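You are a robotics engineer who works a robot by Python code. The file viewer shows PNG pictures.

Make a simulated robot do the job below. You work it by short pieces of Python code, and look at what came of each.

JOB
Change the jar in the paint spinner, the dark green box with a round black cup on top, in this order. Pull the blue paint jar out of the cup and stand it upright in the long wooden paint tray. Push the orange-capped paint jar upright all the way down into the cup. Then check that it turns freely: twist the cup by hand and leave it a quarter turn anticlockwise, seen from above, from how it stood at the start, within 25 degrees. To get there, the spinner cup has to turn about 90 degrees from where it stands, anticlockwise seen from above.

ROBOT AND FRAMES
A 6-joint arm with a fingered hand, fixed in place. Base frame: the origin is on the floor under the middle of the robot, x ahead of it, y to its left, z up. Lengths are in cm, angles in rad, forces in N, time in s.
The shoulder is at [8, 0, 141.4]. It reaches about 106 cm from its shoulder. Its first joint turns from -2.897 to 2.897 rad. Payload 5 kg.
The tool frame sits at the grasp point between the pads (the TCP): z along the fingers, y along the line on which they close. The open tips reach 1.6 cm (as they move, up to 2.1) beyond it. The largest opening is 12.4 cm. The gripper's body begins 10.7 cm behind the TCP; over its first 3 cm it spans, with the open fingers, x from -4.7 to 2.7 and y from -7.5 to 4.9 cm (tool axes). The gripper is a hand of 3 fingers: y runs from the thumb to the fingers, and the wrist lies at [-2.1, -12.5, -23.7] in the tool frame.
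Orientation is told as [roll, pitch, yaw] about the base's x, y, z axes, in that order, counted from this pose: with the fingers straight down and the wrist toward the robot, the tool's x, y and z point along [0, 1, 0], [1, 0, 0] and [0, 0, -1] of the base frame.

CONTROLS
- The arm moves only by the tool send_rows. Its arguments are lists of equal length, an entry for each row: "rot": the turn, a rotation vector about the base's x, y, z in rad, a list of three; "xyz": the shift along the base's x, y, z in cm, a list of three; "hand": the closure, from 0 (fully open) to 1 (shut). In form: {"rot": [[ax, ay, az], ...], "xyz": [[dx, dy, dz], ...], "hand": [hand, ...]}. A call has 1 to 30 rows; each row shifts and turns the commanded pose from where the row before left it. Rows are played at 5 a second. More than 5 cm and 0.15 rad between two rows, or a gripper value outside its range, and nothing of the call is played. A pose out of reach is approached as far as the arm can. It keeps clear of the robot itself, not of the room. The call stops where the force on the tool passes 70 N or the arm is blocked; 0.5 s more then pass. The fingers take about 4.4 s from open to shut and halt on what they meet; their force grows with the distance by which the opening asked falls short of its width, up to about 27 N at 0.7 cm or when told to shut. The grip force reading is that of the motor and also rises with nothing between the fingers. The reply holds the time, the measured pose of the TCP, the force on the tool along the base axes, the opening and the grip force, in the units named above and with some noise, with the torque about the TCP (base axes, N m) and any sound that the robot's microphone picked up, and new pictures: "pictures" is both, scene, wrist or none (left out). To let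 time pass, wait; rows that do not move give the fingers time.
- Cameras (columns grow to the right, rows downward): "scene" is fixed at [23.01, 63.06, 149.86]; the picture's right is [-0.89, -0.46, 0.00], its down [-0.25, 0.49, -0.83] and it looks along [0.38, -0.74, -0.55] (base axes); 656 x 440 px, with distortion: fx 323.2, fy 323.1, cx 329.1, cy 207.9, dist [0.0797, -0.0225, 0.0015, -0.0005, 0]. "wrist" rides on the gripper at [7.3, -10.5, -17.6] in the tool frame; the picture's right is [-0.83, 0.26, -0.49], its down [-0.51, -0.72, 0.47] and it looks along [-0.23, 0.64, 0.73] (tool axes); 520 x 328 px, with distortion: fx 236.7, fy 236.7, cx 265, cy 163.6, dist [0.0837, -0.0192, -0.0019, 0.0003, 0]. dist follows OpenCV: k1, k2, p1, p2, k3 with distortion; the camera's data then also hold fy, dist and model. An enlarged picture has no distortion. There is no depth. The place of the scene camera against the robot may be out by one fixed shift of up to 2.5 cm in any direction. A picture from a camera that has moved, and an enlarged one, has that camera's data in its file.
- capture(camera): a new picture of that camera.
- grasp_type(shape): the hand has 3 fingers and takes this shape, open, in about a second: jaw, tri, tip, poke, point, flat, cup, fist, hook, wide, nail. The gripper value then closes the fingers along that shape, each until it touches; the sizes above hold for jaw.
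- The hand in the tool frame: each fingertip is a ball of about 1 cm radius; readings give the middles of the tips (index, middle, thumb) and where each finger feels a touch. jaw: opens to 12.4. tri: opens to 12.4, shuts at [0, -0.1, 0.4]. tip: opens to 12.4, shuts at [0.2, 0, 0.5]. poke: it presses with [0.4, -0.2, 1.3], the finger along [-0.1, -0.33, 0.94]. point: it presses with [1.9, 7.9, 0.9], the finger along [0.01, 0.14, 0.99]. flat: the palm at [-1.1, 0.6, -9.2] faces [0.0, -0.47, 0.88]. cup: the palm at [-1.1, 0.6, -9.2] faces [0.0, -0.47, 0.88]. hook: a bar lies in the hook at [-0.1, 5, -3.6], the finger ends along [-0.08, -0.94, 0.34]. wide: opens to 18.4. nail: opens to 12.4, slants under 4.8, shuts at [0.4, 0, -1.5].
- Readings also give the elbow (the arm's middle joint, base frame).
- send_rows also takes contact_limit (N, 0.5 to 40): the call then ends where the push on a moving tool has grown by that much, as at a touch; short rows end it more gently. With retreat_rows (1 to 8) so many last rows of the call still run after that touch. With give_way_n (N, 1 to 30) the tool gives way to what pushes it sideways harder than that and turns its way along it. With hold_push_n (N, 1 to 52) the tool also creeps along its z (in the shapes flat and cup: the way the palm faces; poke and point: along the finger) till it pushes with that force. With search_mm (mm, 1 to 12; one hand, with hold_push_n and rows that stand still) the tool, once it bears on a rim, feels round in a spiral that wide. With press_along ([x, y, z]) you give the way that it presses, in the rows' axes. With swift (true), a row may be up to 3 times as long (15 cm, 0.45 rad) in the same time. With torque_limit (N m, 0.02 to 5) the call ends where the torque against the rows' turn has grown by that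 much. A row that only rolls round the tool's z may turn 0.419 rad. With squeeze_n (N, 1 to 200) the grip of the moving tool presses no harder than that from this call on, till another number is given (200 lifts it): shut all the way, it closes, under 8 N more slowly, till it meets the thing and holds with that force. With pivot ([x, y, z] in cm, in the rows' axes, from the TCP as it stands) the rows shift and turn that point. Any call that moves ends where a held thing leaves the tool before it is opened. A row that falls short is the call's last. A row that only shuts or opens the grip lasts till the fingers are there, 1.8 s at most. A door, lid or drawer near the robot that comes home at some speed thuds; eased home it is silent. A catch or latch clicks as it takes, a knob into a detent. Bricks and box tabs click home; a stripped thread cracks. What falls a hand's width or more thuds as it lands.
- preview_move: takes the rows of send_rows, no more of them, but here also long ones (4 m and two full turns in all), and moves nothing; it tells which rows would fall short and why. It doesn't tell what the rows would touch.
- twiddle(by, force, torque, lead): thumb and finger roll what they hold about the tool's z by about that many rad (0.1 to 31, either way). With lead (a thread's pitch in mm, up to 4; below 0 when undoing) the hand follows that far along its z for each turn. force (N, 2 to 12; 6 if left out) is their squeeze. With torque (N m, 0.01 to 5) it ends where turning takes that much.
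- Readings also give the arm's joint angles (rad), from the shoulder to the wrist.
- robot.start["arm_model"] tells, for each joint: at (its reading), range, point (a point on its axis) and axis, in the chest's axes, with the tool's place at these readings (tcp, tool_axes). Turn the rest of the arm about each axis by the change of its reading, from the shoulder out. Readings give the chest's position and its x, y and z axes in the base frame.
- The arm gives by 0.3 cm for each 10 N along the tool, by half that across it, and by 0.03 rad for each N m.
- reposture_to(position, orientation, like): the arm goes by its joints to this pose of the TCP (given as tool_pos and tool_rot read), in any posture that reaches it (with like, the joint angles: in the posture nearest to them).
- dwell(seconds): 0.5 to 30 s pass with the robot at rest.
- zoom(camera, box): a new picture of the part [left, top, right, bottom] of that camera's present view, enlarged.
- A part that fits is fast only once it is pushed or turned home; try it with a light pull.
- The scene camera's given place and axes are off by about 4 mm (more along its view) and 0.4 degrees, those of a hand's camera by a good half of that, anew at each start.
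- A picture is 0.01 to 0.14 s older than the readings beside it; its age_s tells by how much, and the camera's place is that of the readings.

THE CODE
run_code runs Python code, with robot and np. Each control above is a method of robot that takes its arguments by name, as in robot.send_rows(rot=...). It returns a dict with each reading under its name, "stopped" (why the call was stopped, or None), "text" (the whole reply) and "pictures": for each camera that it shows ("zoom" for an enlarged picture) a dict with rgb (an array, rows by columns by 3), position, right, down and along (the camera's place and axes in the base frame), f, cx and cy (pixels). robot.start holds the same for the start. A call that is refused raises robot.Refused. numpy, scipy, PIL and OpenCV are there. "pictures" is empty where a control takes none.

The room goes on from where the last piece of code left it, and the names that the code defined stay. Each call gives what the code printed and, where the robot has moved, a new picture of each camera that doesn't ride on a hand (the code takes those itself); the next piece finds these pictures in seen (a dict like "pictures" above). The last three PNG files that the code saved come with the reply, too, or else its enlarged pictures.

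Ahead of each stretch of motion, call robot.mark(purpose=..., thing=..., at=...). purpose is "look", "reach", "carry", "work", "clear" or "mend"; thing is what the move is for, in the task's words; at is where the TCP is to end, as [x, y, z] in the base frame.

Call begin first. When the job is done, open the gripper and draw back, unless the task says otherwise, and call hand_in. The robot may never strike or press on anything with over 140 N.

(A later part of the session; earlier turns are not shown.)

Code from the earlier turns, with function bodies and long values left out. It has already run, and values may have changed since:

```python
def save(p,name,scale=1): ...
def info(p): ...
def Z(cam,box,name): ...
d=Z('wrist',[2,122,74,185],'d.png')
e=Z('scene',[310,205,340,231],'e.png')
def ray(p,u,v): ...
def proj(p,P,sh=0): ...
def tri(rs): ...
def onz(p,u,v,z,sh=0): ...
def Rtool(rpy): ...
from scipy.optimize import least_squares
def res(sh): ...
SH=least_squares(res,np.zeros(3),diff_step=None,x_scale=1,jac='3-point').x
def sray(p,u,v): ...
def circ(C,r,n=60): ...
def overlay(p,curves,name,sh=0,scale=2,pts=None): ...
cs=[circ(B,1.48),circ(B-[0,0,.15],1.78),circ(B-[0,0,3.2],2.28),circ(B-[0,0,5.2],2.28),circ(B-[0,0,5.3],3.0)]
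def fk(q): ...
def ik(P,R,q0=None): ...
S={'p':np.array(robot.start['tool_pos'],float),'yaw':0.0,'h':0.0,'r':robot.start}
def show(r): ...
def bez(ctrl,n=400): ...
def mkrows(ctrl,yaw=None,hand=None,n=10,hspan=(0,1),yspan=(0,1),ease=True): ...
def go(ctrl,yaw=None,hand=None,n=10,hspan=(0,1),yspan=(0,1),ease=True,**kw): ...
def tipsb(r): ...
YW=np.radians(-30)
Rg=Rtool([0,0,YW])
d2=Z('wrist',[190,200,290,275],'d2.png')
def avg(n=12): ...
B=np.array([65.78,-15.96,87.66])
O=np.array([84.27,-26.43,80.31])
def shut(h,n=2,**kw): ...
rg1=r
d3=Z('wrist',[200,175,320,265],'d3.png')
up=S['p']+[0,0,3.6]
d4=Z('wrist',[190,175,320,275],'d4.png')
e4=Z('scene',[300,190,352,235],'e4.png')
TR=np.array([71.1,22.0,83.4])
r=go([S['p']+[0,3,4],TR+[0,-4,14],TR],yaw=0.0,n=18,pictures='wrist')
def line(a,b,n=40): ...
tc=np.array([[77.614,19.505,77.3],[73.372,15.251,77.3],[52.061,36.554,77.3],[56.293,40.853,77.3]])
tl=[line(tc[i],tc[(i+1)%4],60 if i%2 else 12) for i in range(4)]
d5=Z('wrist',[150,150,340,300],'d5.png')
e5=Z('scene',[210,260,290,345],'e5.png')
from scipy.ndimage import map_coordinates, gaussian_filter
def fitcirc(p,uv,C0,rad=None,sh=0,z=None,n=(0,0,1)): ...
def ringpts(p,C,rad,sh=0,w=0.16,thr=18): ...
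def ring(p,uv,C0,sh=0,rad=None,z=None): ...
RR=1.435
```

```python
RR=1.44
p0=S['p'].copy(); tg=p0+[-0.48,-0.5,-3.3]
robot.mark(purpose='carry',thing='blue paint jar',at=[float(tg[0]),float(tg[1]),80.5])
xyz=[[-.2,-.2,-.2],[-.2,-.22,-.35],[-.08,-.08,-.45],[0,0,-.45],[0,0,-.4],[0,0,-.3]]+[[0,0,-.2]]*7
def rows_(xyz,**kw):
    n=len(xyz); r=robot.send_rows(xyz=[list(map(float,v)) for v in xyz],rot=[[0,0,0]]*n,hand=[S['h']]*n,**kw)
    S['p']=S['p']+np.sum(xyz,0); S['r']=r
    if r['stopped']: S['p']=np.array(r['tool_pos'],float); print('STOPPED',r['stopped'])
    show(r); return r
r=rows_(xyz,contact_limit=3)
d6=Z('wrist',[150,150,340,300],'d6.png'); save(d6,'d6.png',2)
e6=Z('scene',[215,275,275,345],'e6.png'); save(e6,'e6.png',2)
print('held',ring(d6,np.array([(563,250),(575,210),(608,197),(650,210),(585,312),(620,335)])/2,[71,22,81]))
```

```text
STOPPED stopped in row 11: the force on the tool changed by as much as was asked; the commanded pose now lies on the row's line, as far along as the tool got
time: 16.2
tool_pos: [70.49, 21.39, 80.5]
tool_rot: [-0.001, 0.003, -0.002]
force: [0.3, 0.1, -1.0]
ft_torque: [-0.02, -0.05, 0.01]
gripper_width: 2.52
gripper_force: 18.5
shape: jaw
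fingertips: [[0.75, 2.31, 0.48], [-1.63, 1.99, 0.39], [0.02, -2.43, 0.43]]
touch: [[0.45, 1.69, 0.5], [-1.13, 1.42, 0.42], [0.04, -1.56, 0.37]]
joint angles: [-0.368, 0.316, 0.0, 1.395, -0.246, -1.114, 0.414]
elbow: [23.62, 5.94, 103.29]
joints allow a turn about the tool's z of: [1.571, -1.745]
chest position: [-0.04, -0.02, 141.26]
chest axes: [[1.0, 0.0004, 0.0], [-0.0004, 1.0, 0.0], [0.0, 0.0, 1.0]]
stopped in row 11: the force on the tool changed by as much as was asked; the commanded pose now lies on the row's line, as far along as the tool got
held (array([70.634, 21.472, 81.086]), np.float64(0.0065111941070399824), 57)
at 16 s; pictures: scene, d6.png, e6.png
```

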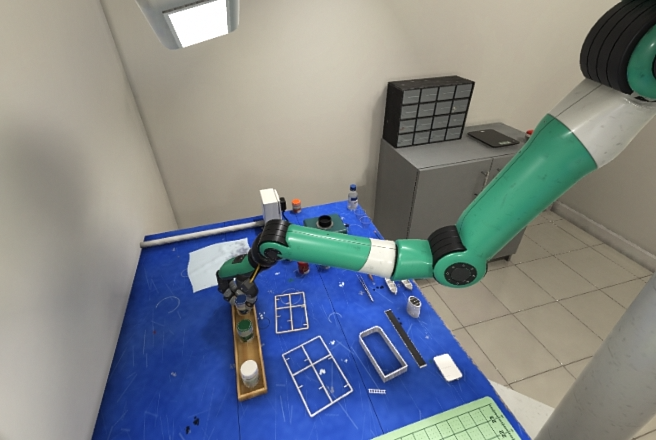

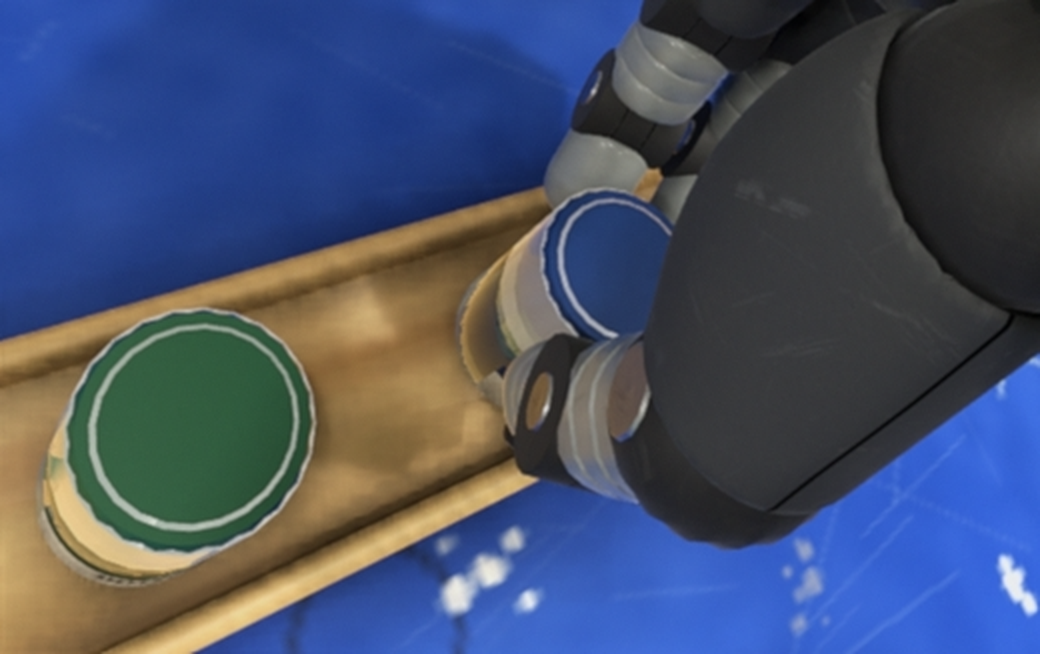

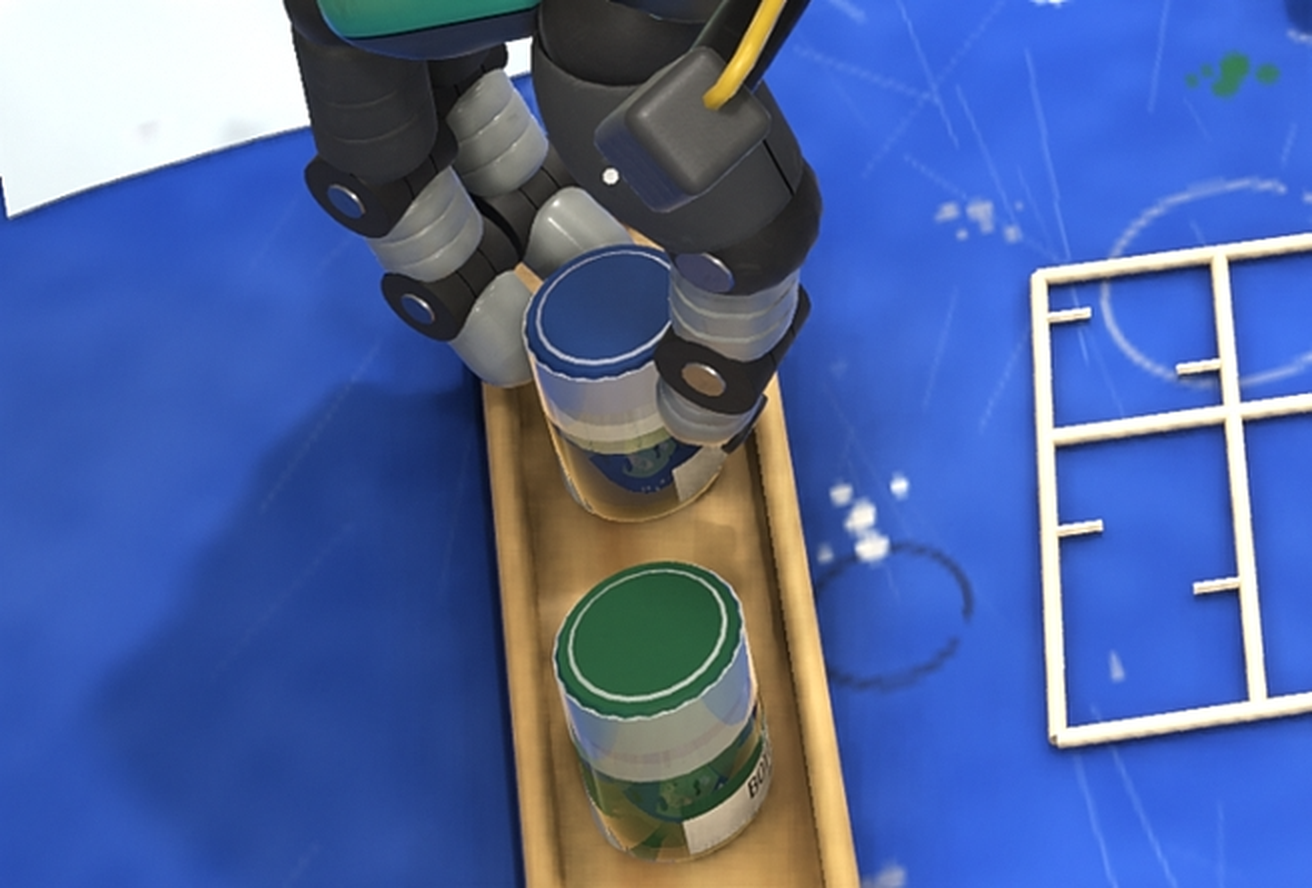

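```python
robot.mark(purpose='clear',thing='blue paint jar',at=S['p'].tolist())
r=shut(0.5,n=1)
OH=np.array([84.2,-26.35,84.6])
ctrl=[S['p']+[0,0,20],[68,-12,98],[82,-28,100],OH]
rows,P,Y,H=mkrows(ctrl,YW,0.5,n=24,yspan=(0.1,0.85))
hp=np.array([[x,y,z] for x in(-3.7,3.1) for y in(-7,0,7.5) for z in (1.8,-5,-10)])
u=np.array([1,1,0])/2**.5; v=np.array([1,-1,0])/2**.5
def boxd(Q,c,hu,hv,top):
    D=Q-np.array(c); return np.linalg.norm(np.stack([np.clip(abs(D@u)-hu,0,None),np.clip(abs(D@v)-hv,0,None),np.clip(Q[:,2]-top,0,None)],1),axis=1).min()
for p,y in zip(P,Y):
    Q=p+hp@Rtool([0,0,y]).T
    print(p,round(y,2),round(boxd(Q,[88.4,-15,0],3.3,5,88.3),1),round(boxd(Q,[85,-18,0],1.5,2,85.6),1))
print(np.linalg.norm(rows['xyz'],axis=1).max()); print(robot.preview_move(**rows)['text'])
e6=Z('scene',[215,275,275,345],'e6.png')
```

```text
time: 17.8
tool_pos: [70.5, 21.4, 80.52]
tool_rot: [-0.001, 0.003, -0.002]
force: [0.4, -0.1, 0.6]
mean force: [-0.06, -0.22, 0.17]
ft_torque: [0.0, -0.01, -0.01]
gripper_width: 5.95
gripper_force: 0.0
shape: jaw
fingertips: [[0.8, 4.09, 0.6], [-1.6, 4.05, 0.41], [0.03, -4.23, 0.41]]
joint angles: [-0.368, 0.316, 0.0, 1.395, -0.246, -1.114, 0.414]
elbow: [23.62, 5.94, 103.29]
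joints allow a turn about the tool's z of: [1.571, -1.745]
chest position: [-0.04, -0.02, 141.26]
chest axes: [[1.0, 0.0004, 0.0], [-0.0004, 1.0, 0.0], [0.0, 0.0, 1.0]]
[70.49 21.39 80.5 ] 0.0 28.4 33.9
[70.49  21.387 80.782] 0.0 28.4 33.9
[70.487 21.349 81.622] 0.0 28.3 33.8
[70.476 21.179 82.996] 0.0 28.2 33.7
[70.452 20.71  84.842] 0.0 27.7 33.2
[70.416 19.724 87.019] -0.0 26.8 32.2
[70.388 18.034 89.296] -0.03 25.1 30.5
[70.407 15.597 91.424] -0.07 22.7 28.1
[70.521 12.516 93.242] -0.1 19.9 25.3
[70.767  8.947 94.7  ] -0.15 17.0 22.2
[71.175  5.041 95.804] -0.19 14.3 18.9
[71.767  0.929 96.577] -0.23 11.7 15.8
[72.555 -3.272 97.041] -0.28 9.3 13.1
[73.545 -7.453 97.206] -0.32 7.7 11.1
[ 74.735 -11.505  97.071] -0.37 7.1 9.9
[ 76.108 -15.32   96.616] -0.41 6.5 9.2
[ 77.631 -18.775  95.803] -0.45 5.9 8.4
[ 79.24  -21.729  94.581] -0.49 5.3 7.5
[ 80.811 -24.013  92.919] -0.52 5.1 6.2
[ 82.156 -25.492  90.913] -0.52 5.6 4.5
[ 83.119 -26.214  88.851] -0.52 5.4 3.5
[ 83.702 -26.439  87.053] -0.52 5.1 3.3
[ 84.014 -26.436  85.704] -0.52 4.9 3.3
[ 84.159 -26.378  84.877] -0.52 4.8 3.2
[ 84.2  -26.35  84.6 ] -0.52 4.7 3.2
4.299589454907009
every row is in reach
fingertips at the last pose, as now bent (base frame): [[88.2, -27.7, 84.2], [86.9, -29.7, 84.2], [80.6, -24.2, 84.3]]
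at 18 s; pictures: scene, e6.png
```

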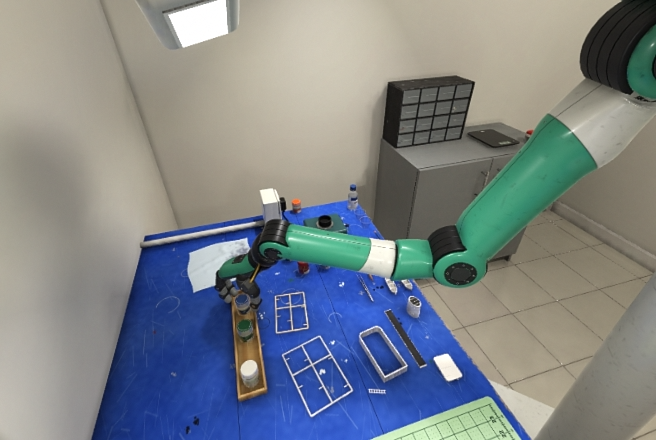

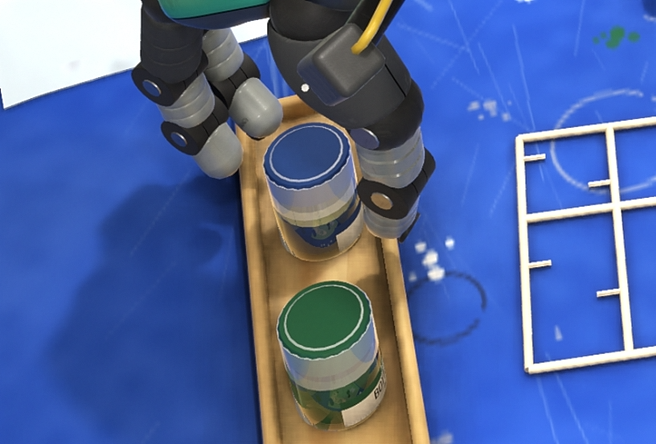

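```python
robot.mark(purpose='reach',thing='orange-capped paint jar',at=[84.2,-26.35,79.8])
r=go(ctrl,YW,0.5,n=24,yspan=(0.1,0.85))
d7=Z('wrist',[190,175,320,275],'d7.png'); overlay(d7,[circ(O,1.44)],'d7.png')
e7=Z('scene',[265,170,335,220],'e7.png'); overlay(e7,[circ(O,1.44)],'e7.png',SH,pts=tipsb(r))
def intool(r,P): return Rtool(r['tool_rot']).T@(np.array(P)-r['tool_pos'])
print('blue in tool',intool(rg1,[66.025,-16.304,87.668]))
x=O.copy()
for w in (0.5,0.2,0.16):
    q=ringpts(d7,x,RR,w=w); x,er=fitcirc(d7,q,x,rad=RR); print(x,er,len(q),intool(r,x))
```

```text
time: 23.0
tool_pos: [84.27, -26.17, 84.68]
tool_rot: [-0.001, -0.004, -0.523]
force: [0.2, -0.8, 0.6]
ft_torque: [0.0, 0.02, 0.01]
gripper_width: 6.01
gripper_force: 0.0
shape: jaw
fingertips: [[0.8, 4.09, 0.6], [-1.6, 4.05, 0.41], [0.03, -4.23, 0.41]]
joint angles: [0.328, 0.752, 0.0, 0.782, -0.152, -0.899, 0.251]
elbow: [37.76, -9.82, 113.63]
joints allow a turn about the tool's z of: [0.524, -0.698]
chest position: [-0.03, -0.03, 141.26]
chest axes: [[1.0, 0.0004, -0.0001], [-0.0004, 1.0, 0.0001], [0.0001, -0.0001, 1.0]]
blue in tool [-0.006  0.401 -0.538]
[ 83.923 -25.448  82.331] 0.041284170291315536 45 [ 0.455 -0.671  2.346]
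[ 83.944 -25.497  82.336] 0.023831497855439525 46 [ 0.422 -0.628  2.341]
[ 83.978 -25.612  82.142] 0.02614887325928044 45 [ 0.34  -0.542  2.535]
at 23 s; pictures: scene, d7.png, e7.png
```

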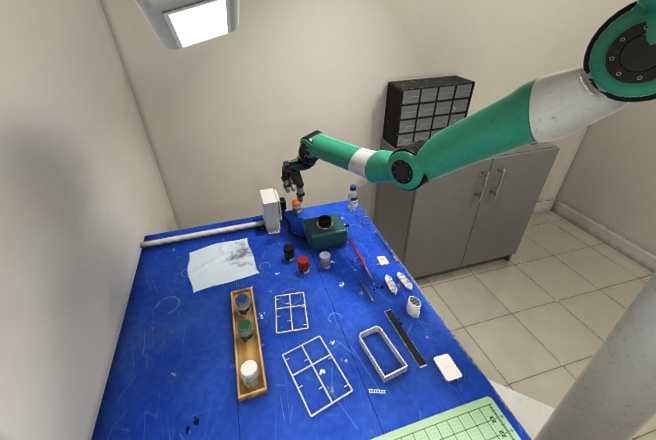

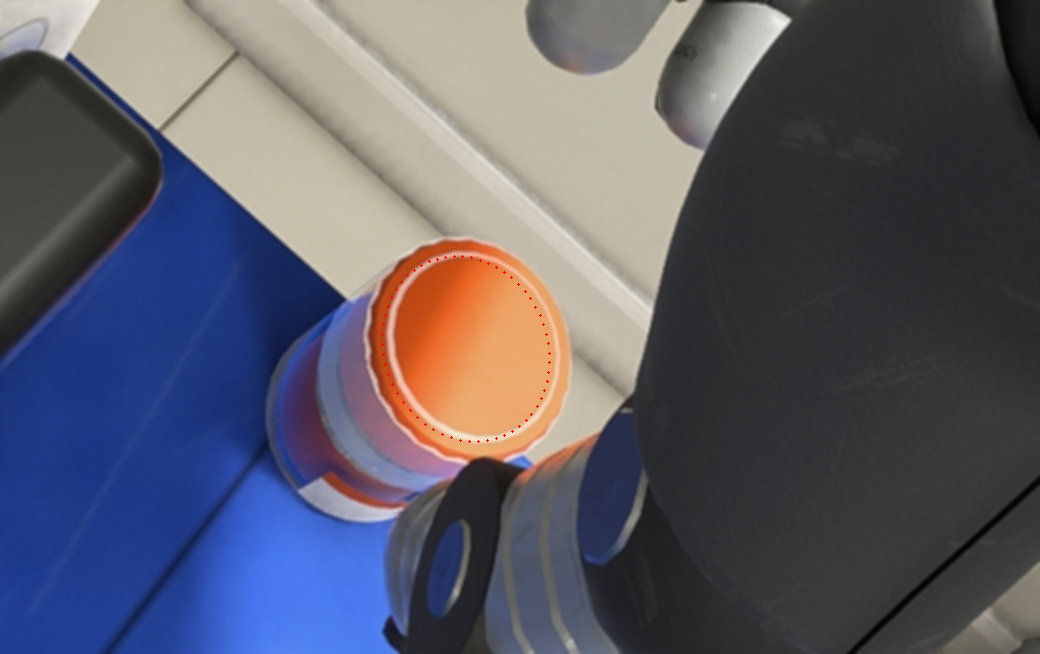

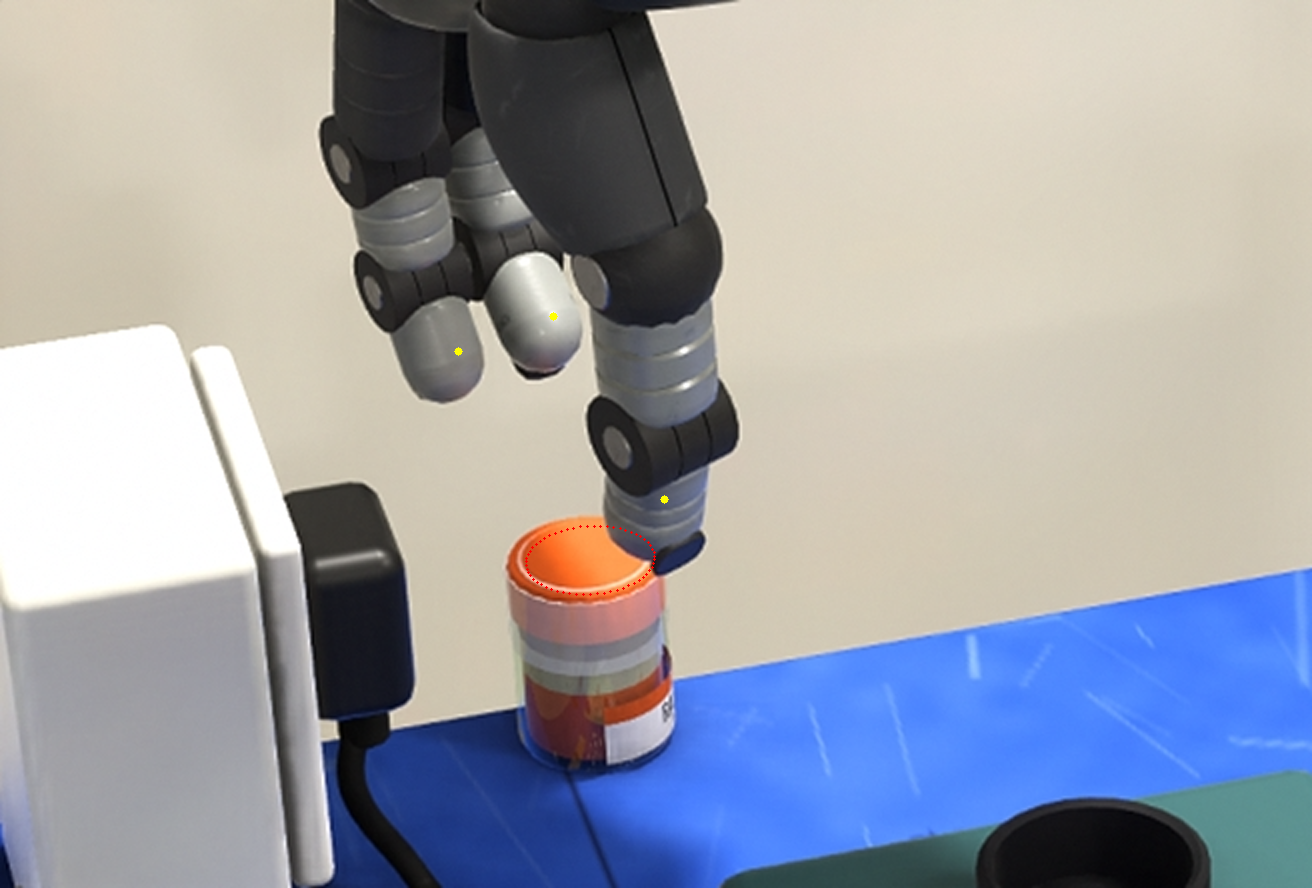

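```python
x,er,n=ring(d7,np.array([(390,330),(420,266),(460,254),(530,288),(557,360),(480,439),(420,408)])/2,O); print(x,er,n,intool(r,x))
print('held blue in tool at tray', intool({'tool_rot':[-0.001,0.003,-0.002],'tool_pos':np.array([70.97,21.87,83.33])},[71.061,21.774,83.731]))
Ox=x
print('move', Rg@(intool(r,x)-np.array([0,0.25,-0.5])))
print(S['p'])
```

```text
[ 84.266 -26.51   80.436] 0.002724526188923028 90 [-0.292  0.149  4.244]
held blue in tool at tray [-0.096  0.09  -0.401]
move [-0.233 -0.203 -4.744]
[ 84.2  -26.35  84.6 ]
at 23 s; pictures: none, as the robot has not moved
```

```python
G2=S['p']+[-0.18,-0.24,-4.75]
robot.mark(purpose='reach',thing='orange-capped paint jar',at=G2.tolist())
r=go([G2+[0,0,2.5],G2],hand=0.54,n=6)
r=shut(1.0,n=4,squeeze_n=18)
d8=Z('wrist',[190,175,320,275],'d8.png'); overlay(d8,[circ(Ox,1.44)],'d8.png')
e8=Z('scene',[272,182,326,220],'e8.png'); overlay(e8,[circ(O,1.44)],'e8.png',SH)
```

```text
time: 24.7
tool_pos: [84.07, -26.55, 79.81]
tool_rot: [-0.001, -0.004, -0.524]
force: [0.8, 0.4, 0.3]
ft_torque: [-0.02, -0.01, 0.01]
gripper_width: 5.67
gripper_force: 0.0
shape: jaw
fingertips: [[0.76, 3.85, 0.48], [-1.63, 3.79, 0.49], [0.04, -3.88, 0.46]]
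joint angles: [0.333, 0.819, 0.0, 0.522, -0.176, -0.707, 0.286]
elbow: [39.33, -10.47, 115.86]
joints allow a turn about the tool's z of: [0.349, -0.349]
chest position: [-0.03, -0.02, 141.26]
chest axes: [[1.0, 0.0004, 0.0], [-0.0004, 1.0, 0.0], [0.0, 0.0, 1.0]]
time: 27.4
tool_pos: [84.05, -26.55, 79.8]
tool_rot: [-0.002, -0.003, -0.521]
force: [-0.1, -1.0, 0.9]
mean force: [-0.01, 0.33, 0.29]
ft_torque: [0.04, -0.02, 0.02]
gripper_width: 2.43
gripper_force: 16.6
shape: jaw
fingertips: [[0.88, 2.19, 0.51], [-1.49, 1.88, 0.47], [-0.08, -2.55, 0.32]]
touch: [[0.56, 1.58, 0.53], [-1.17, 1.3, 0.54], [0.13, -1.81, 0.45]]
joint angles: [0.333, 0.817, 0.0, 0.524, -0.176, -0.707, 0.286]
elbow: [39.23, -10.77, 115.88]
joints allow a turn about the tool's z of: [0.349, -0.349]
chest position: [-0.03, -0.02, 141.26]
chest axes: [[1.0, 0.0004, 0.0], [-0.0004, 1.0, 0.0], [0.0, 0.0, 1.0]]
at 27 s; pictures: scene, d8.png, e8.png
```

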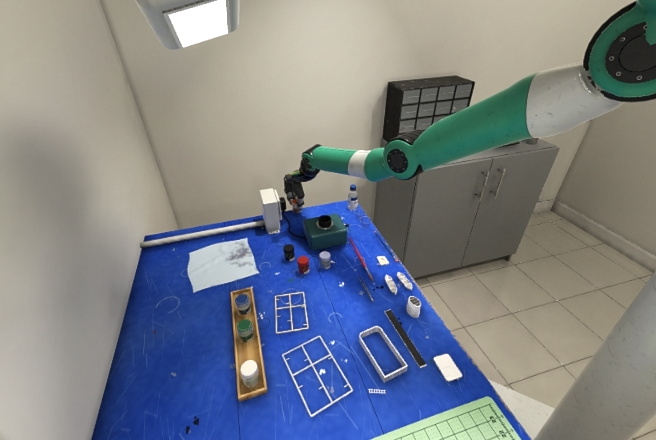

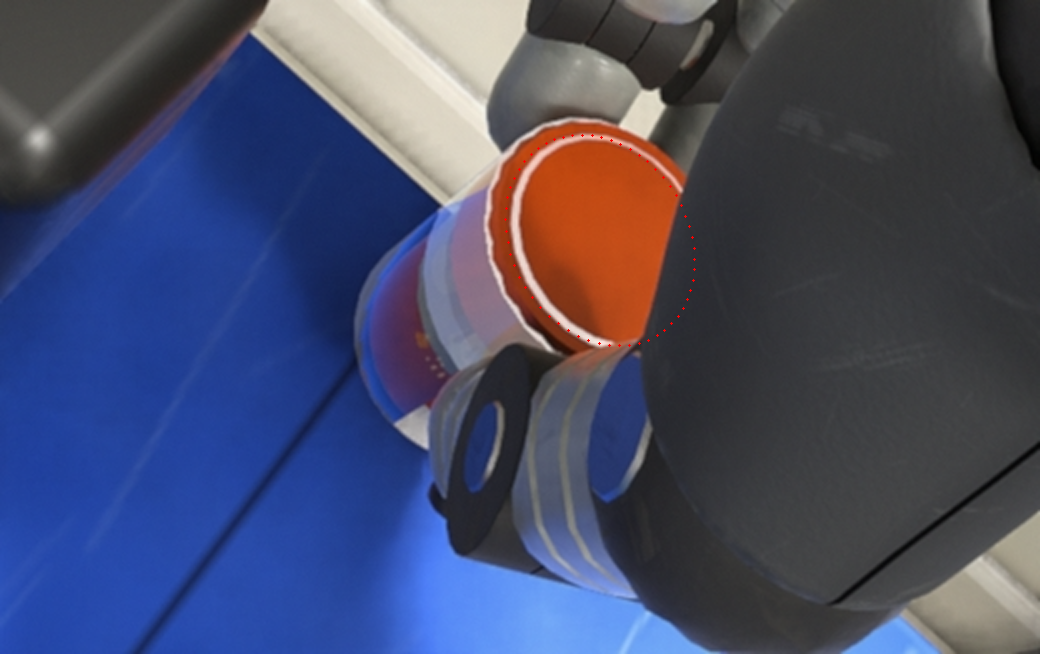

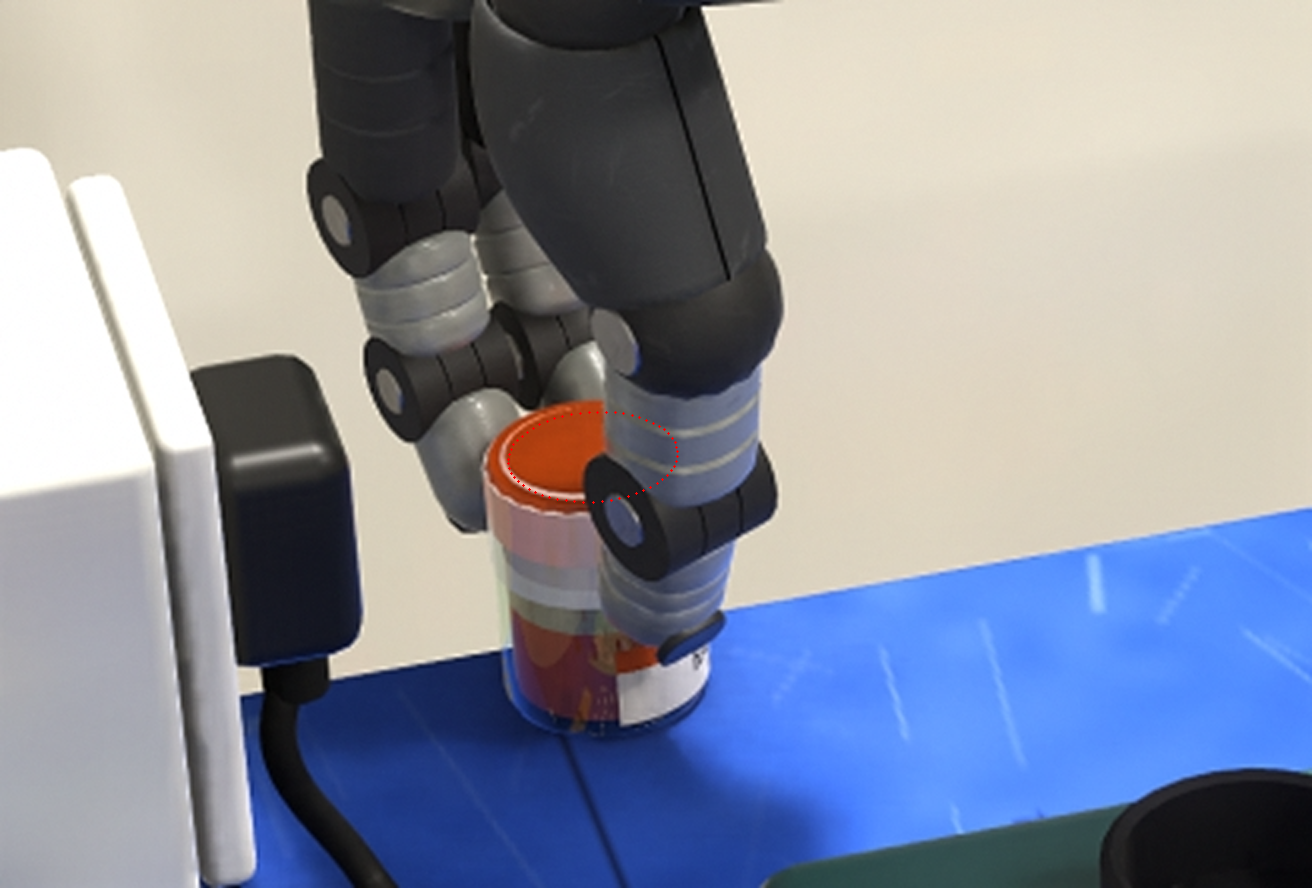

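```python
CH1=np.array([65.72,-16.08,89.7])
robot.mark(purpose='carry',thing='orange-capped paint jar',at=CH1.tolist())
ctrl=[S['p']+[0,0,12],[76,-22,95],CH1+[0,0,6],CH1]
print(mkrows(ctrl,n=16)[1])
r=go(ctrl,n=16)
d9=Z('wrist',[190,175,320,275],'d9.png'); overlay(d9,cs[2:],'d9.png')
e9=Z('scene',[300,190,352,235],'e9.png'); overlay(e9,cs[2:],'e9.png',SH)
```

```text
[[ 84.02  -26.59   79.85 ]
 [ 84.018 -26.589  80.15 ]
 [ 83.989 -26.572  81.038]
 [ 83.861 -26.499  82.472]
 [ 83.508 -26.297  84.369]
 [ 82.759 -25.868  86.568]
 [ 81.461 -25.124  88.806]
 [ 79.593 -24.052  90.781]
 [ 77.302 -22.737  92.285]
 [ 74.802 -21.302  93.256]
 [ 72.296 -19.862  93.707]
 [ 69.96  -18.52   93.653]
 [ 67.973 -17.377  93.097]
 [ 66.558 -16.563  92.07 ]
 [ 65.887 -16.176  90.867]
 [ 65.73  -16.086  90.   ]
 [ 65.72  -16.08   89.7  ]]
time: 31.0
tool_pos: [65.7, -15.94, 89.78]
tool_rot: [-0.002, -0.003, -0.521]
force: [0.5, -0.8, -0.8]
ft_torque: [0.01, -0.01, 0.0]
gripper_width: 2.45
gripper_force: 17.7
shape: jaw
fingertips: [[0.88, 2.19, 0.51], [-1.62, 1.92, 0.39], [-0.01, -2.5, 0.35]]
touch: [[0.47, 1.63, 0.5], [-1.26, 1.34, 0.41], [0.02, -1.83, 0.44]]
joint angles: [0.248, 0.202, 0.0, 1.803, -0.169, -1.379, 0.253]
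elbow: [19.85, -3.08, 101.61]
joints allow a turn about the tool's z of: [1.396, -2.269]
chest position: [-0.03, -0.03, 141.26]
chest axes: [[1.0, 0.0004, -0.0001], [-0.0004, 1.0, 0.0001], [0.0001, -0.0001, 1.0]]
at 31 s; pictures: scene, d9.png, e9.png
```

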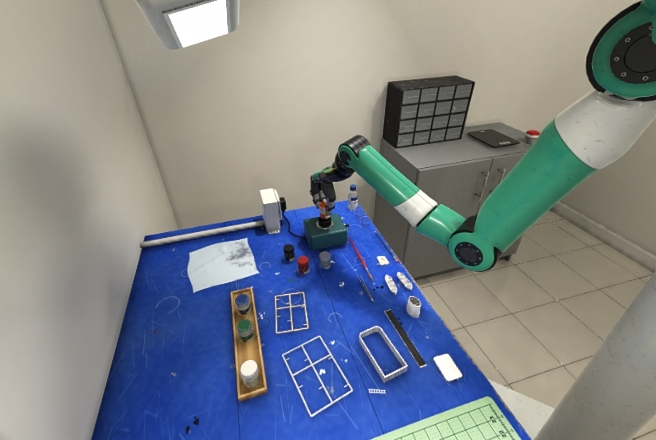

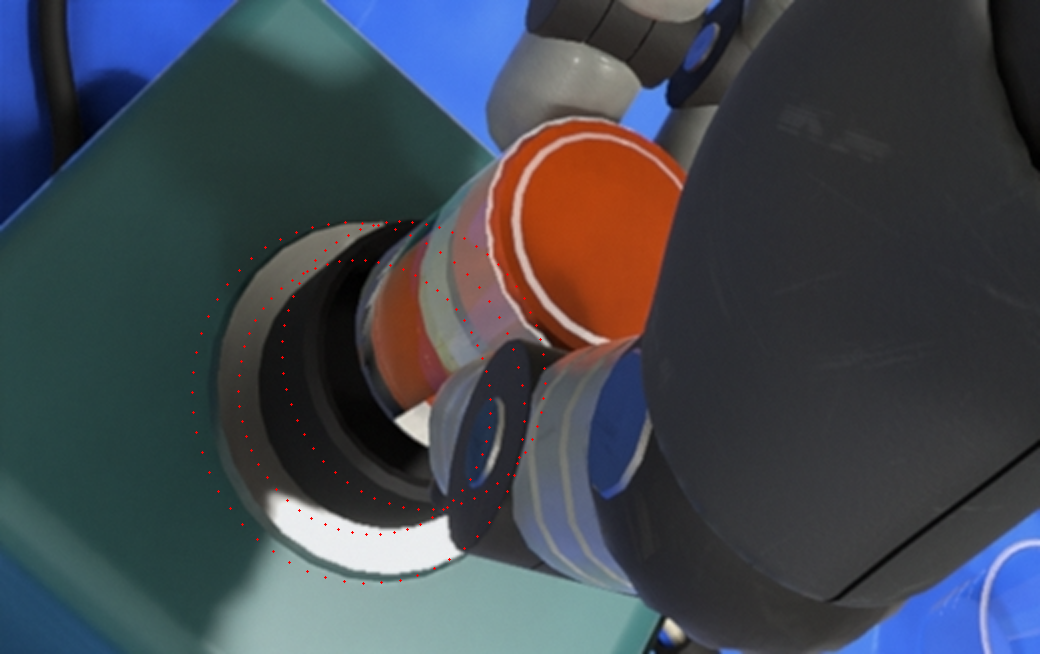

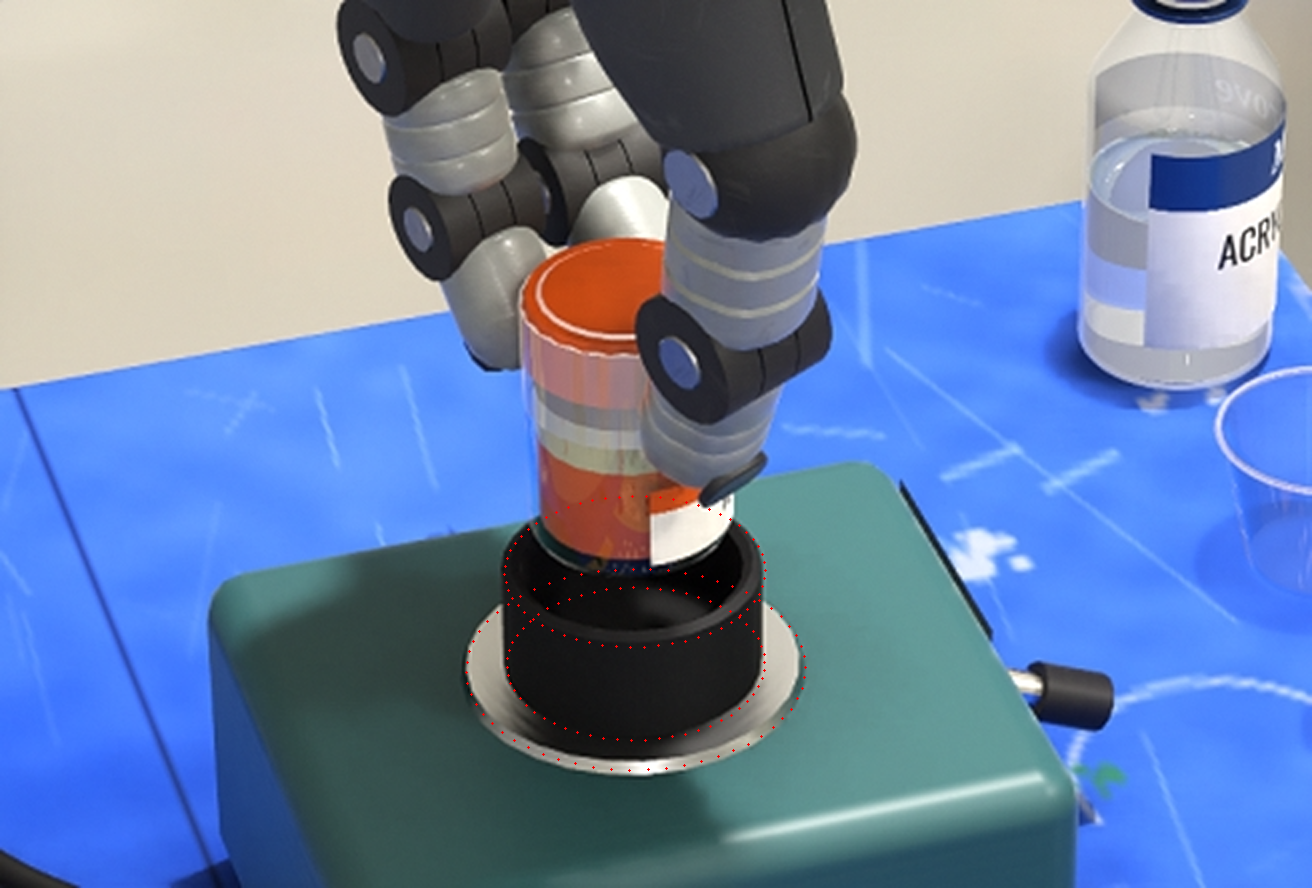

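```python
x,er,n=ring(d9,np.array([(517,220),(537,157),(585,135),(655,160),(545,295),(595,338)])/2,[65.8,-16,90.3]); print('top',x,er,n); Jt=x
pl9=np.array([(217,390),(225,325),(250,275),(295,238),(350,223),(232,465),(270,525),(320,562),(380,575),(440,565)])/2
pl3=np.array([(203,390),(212,310),(245,245),(300,198),(360,183),(222,480),(265,545),(330,585),(390,597)])/2
pl2=np.array([(195,350),(205,280),(240,210),(300,163),(380,143),(212,440),(260,520),(330,568),(400,580),(460,567)])/2
for nm,p,q in(('9',d9,pl9),('3',d3,pl3),('2',d2,pl2)): print(nm,fitcirc(p,q,B,z=82.35),fitcirc(p,q,B,rad=2.9,z=82.35))
bt9=np.array([(357,330),(362,290),(380,260),(363,375),(385,412),(420,444)])/2
print('bottom',fitcirc(d9,bt9,B,rad=1.77,z=Jt[2]-4.7))
bt4=np.array([(361,320),(366,285),(385,255),(368,370),(390,408),(425,440)])/2
print('bottom blue',fitcirc(d4,bt4,B,rad=1.77,z=91.28-4.7))
cp=fitcirc(d9,pl9,B,rad=2.9,z=82.35)[0]; Cc=np.r_[cp,87.66]
overlay(d9,[circ(Cc-[0,0,3.2],2.26),circ(Cc-[0,0,3.2],1.98),circ(Cc-[0,0,5.2],2.26),circ(Cc-[0,0,5.31],2.9),circ(Jt,1.44),circ(Jt-[0,0,4.7],1.77)],'o1.png',scale=3)
overlay(e9,[circ(B+[0,0,2.6],1.44),circ(B+[0,0,2.6-4.7],1.77)]+cs[2:3],'o2.png',SH)
```

```text
top [ 65.767 -16.02   90.431] 0.004892072856016473 60
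9 (array([ 65.833, -16.296,   2.968]), np.float64(0.014681782128306595)) (array([ 65.806, -16.215]), np.float64(0.03926218980760354))
3 (array([ 65.943, -16.389,   3.013]), np.float64(0.018257176074657593)) (array([ 65.934, -16.222]), np.float64(0.05318952694483242))
2 (array([ 65.83 , -16.058,   2.948]), np.float64(0.01665581997549784)) (array([ 65.814, -16.003]), np.float64(0.028858039088441544))
bottom (array([ 65.737, -16.119]), np.float64(0.010034365861820731))
bottom blue (array([ 65.857, -16.308]), np.float64(0.010867532834841839))
at 31 s; pictures: o1.png, o2.png
```

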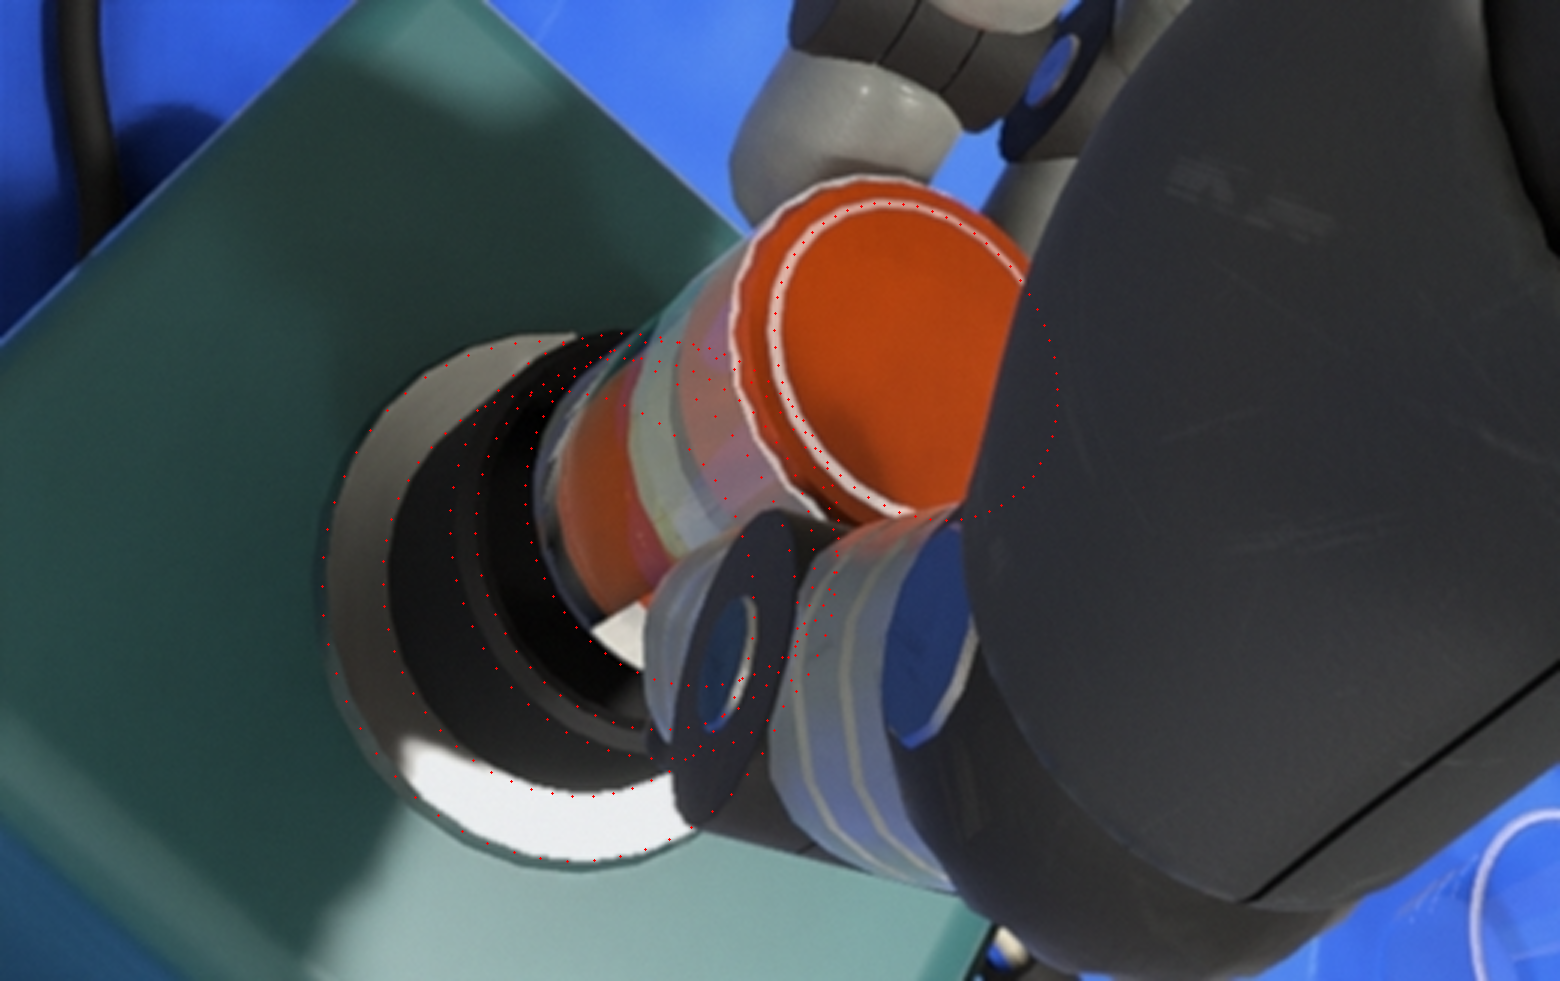

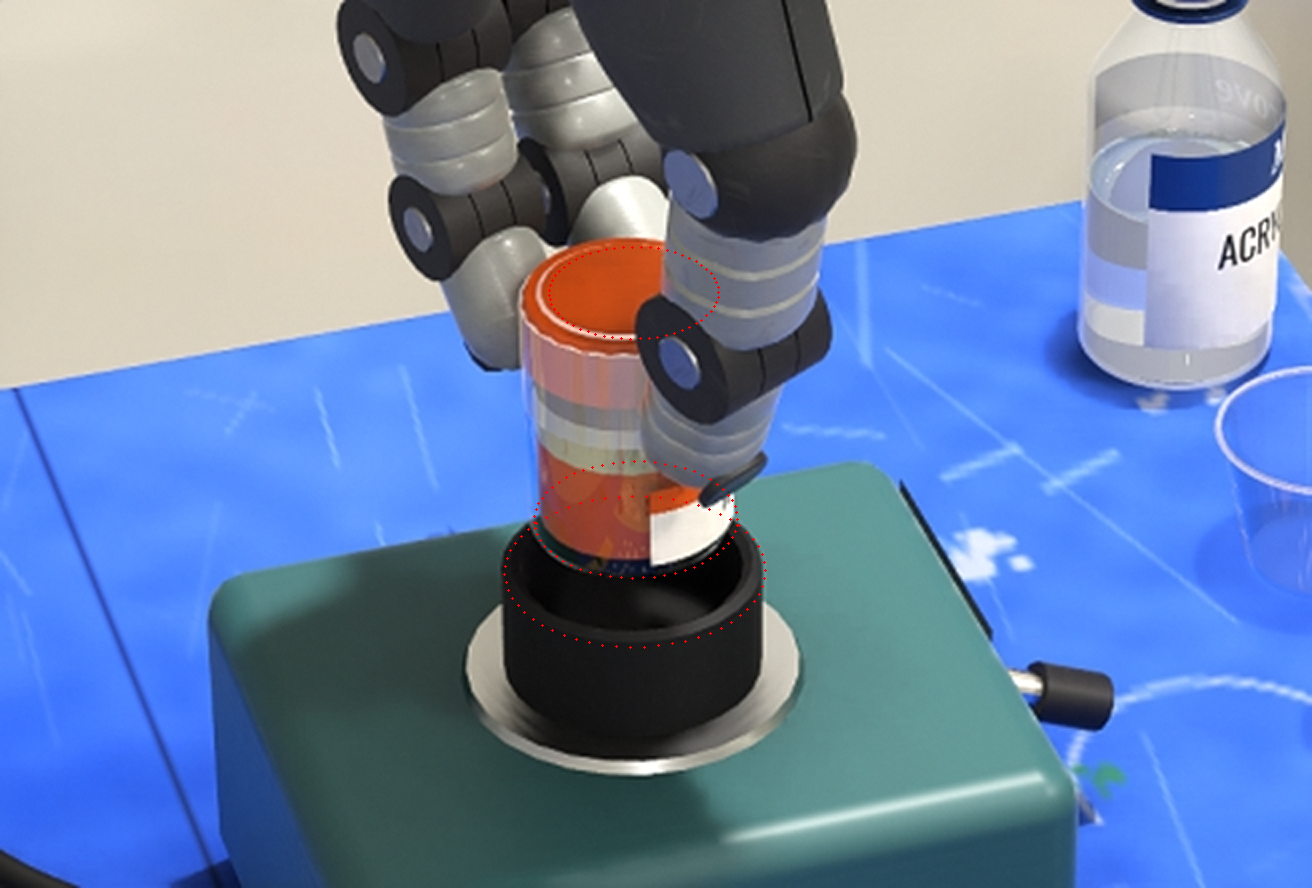

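```python
robot.mark(purpose='work',thing='orange-capped paint jar',at=[65.72,-16.26,86.9])
xyz=[[0,-.12,-.25],[0,-.06,-.35],[0,0,-.3],[0,0,-.3],[0,0,-.3],[0,0,-.3],[0,0,-.3]]+[[0,0,-.2]]*7
r=rows_(xyz,contact_limit=10)
d10=Z('wrist',[200,175,320,265],'d10.png'); save(d10,'d10.png',2)
e10=Z('scene',[300,195,352,235],'e10.png'); overlay(e10,cs[:1],'e10.png',SH)
```

```text
STOPPED stopped in row 14: the force on the tool changed by as much as was asked; the commanded pose now lies on the row's line, as far along as the tool got
time: 34.4
tool_pos: [65.79, -16.25, 86.99]
tool_rot: [-0.002, -0.003, -0.521]
force: [-0.6, 0.6, 0.7]
ft_torque: [0.0, 0.01, -0.01]
gripper_width: 2.46
gripper_force: 17.8
shape: jaw
fingertips: [[0.89, 2.12, 0.5], [-1.62, 1.92, 0.39], [-0.03, -2.55, 0.41]]
touch: [[0.46, 1.64, 0.45], [-1.16, 1.18, 0.39], [0.1, -1.82, 0.4]]
joint angles: [0.253, 0.187, 0.0, 1.749, -0.168, -1.309, 0.26]
elbow: [19.03, -2.88, 101.27]
joints allow a turn about the tool's z of: [1.571, -3.142]
chest position: [-0.04, -0.02, 141.26]
chest axes: [[1.0, 0.0004, 0.0], [-0.0004, 1.0, 0.0], [0.0, 0.0, 1.0]]
stopped in row 14: the force on the tool changed by as much as was asked; the commanded pose now lies on the row's line, as far along as the tool got
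at 34 s; pictures: scene, d10.png, e10.png
```

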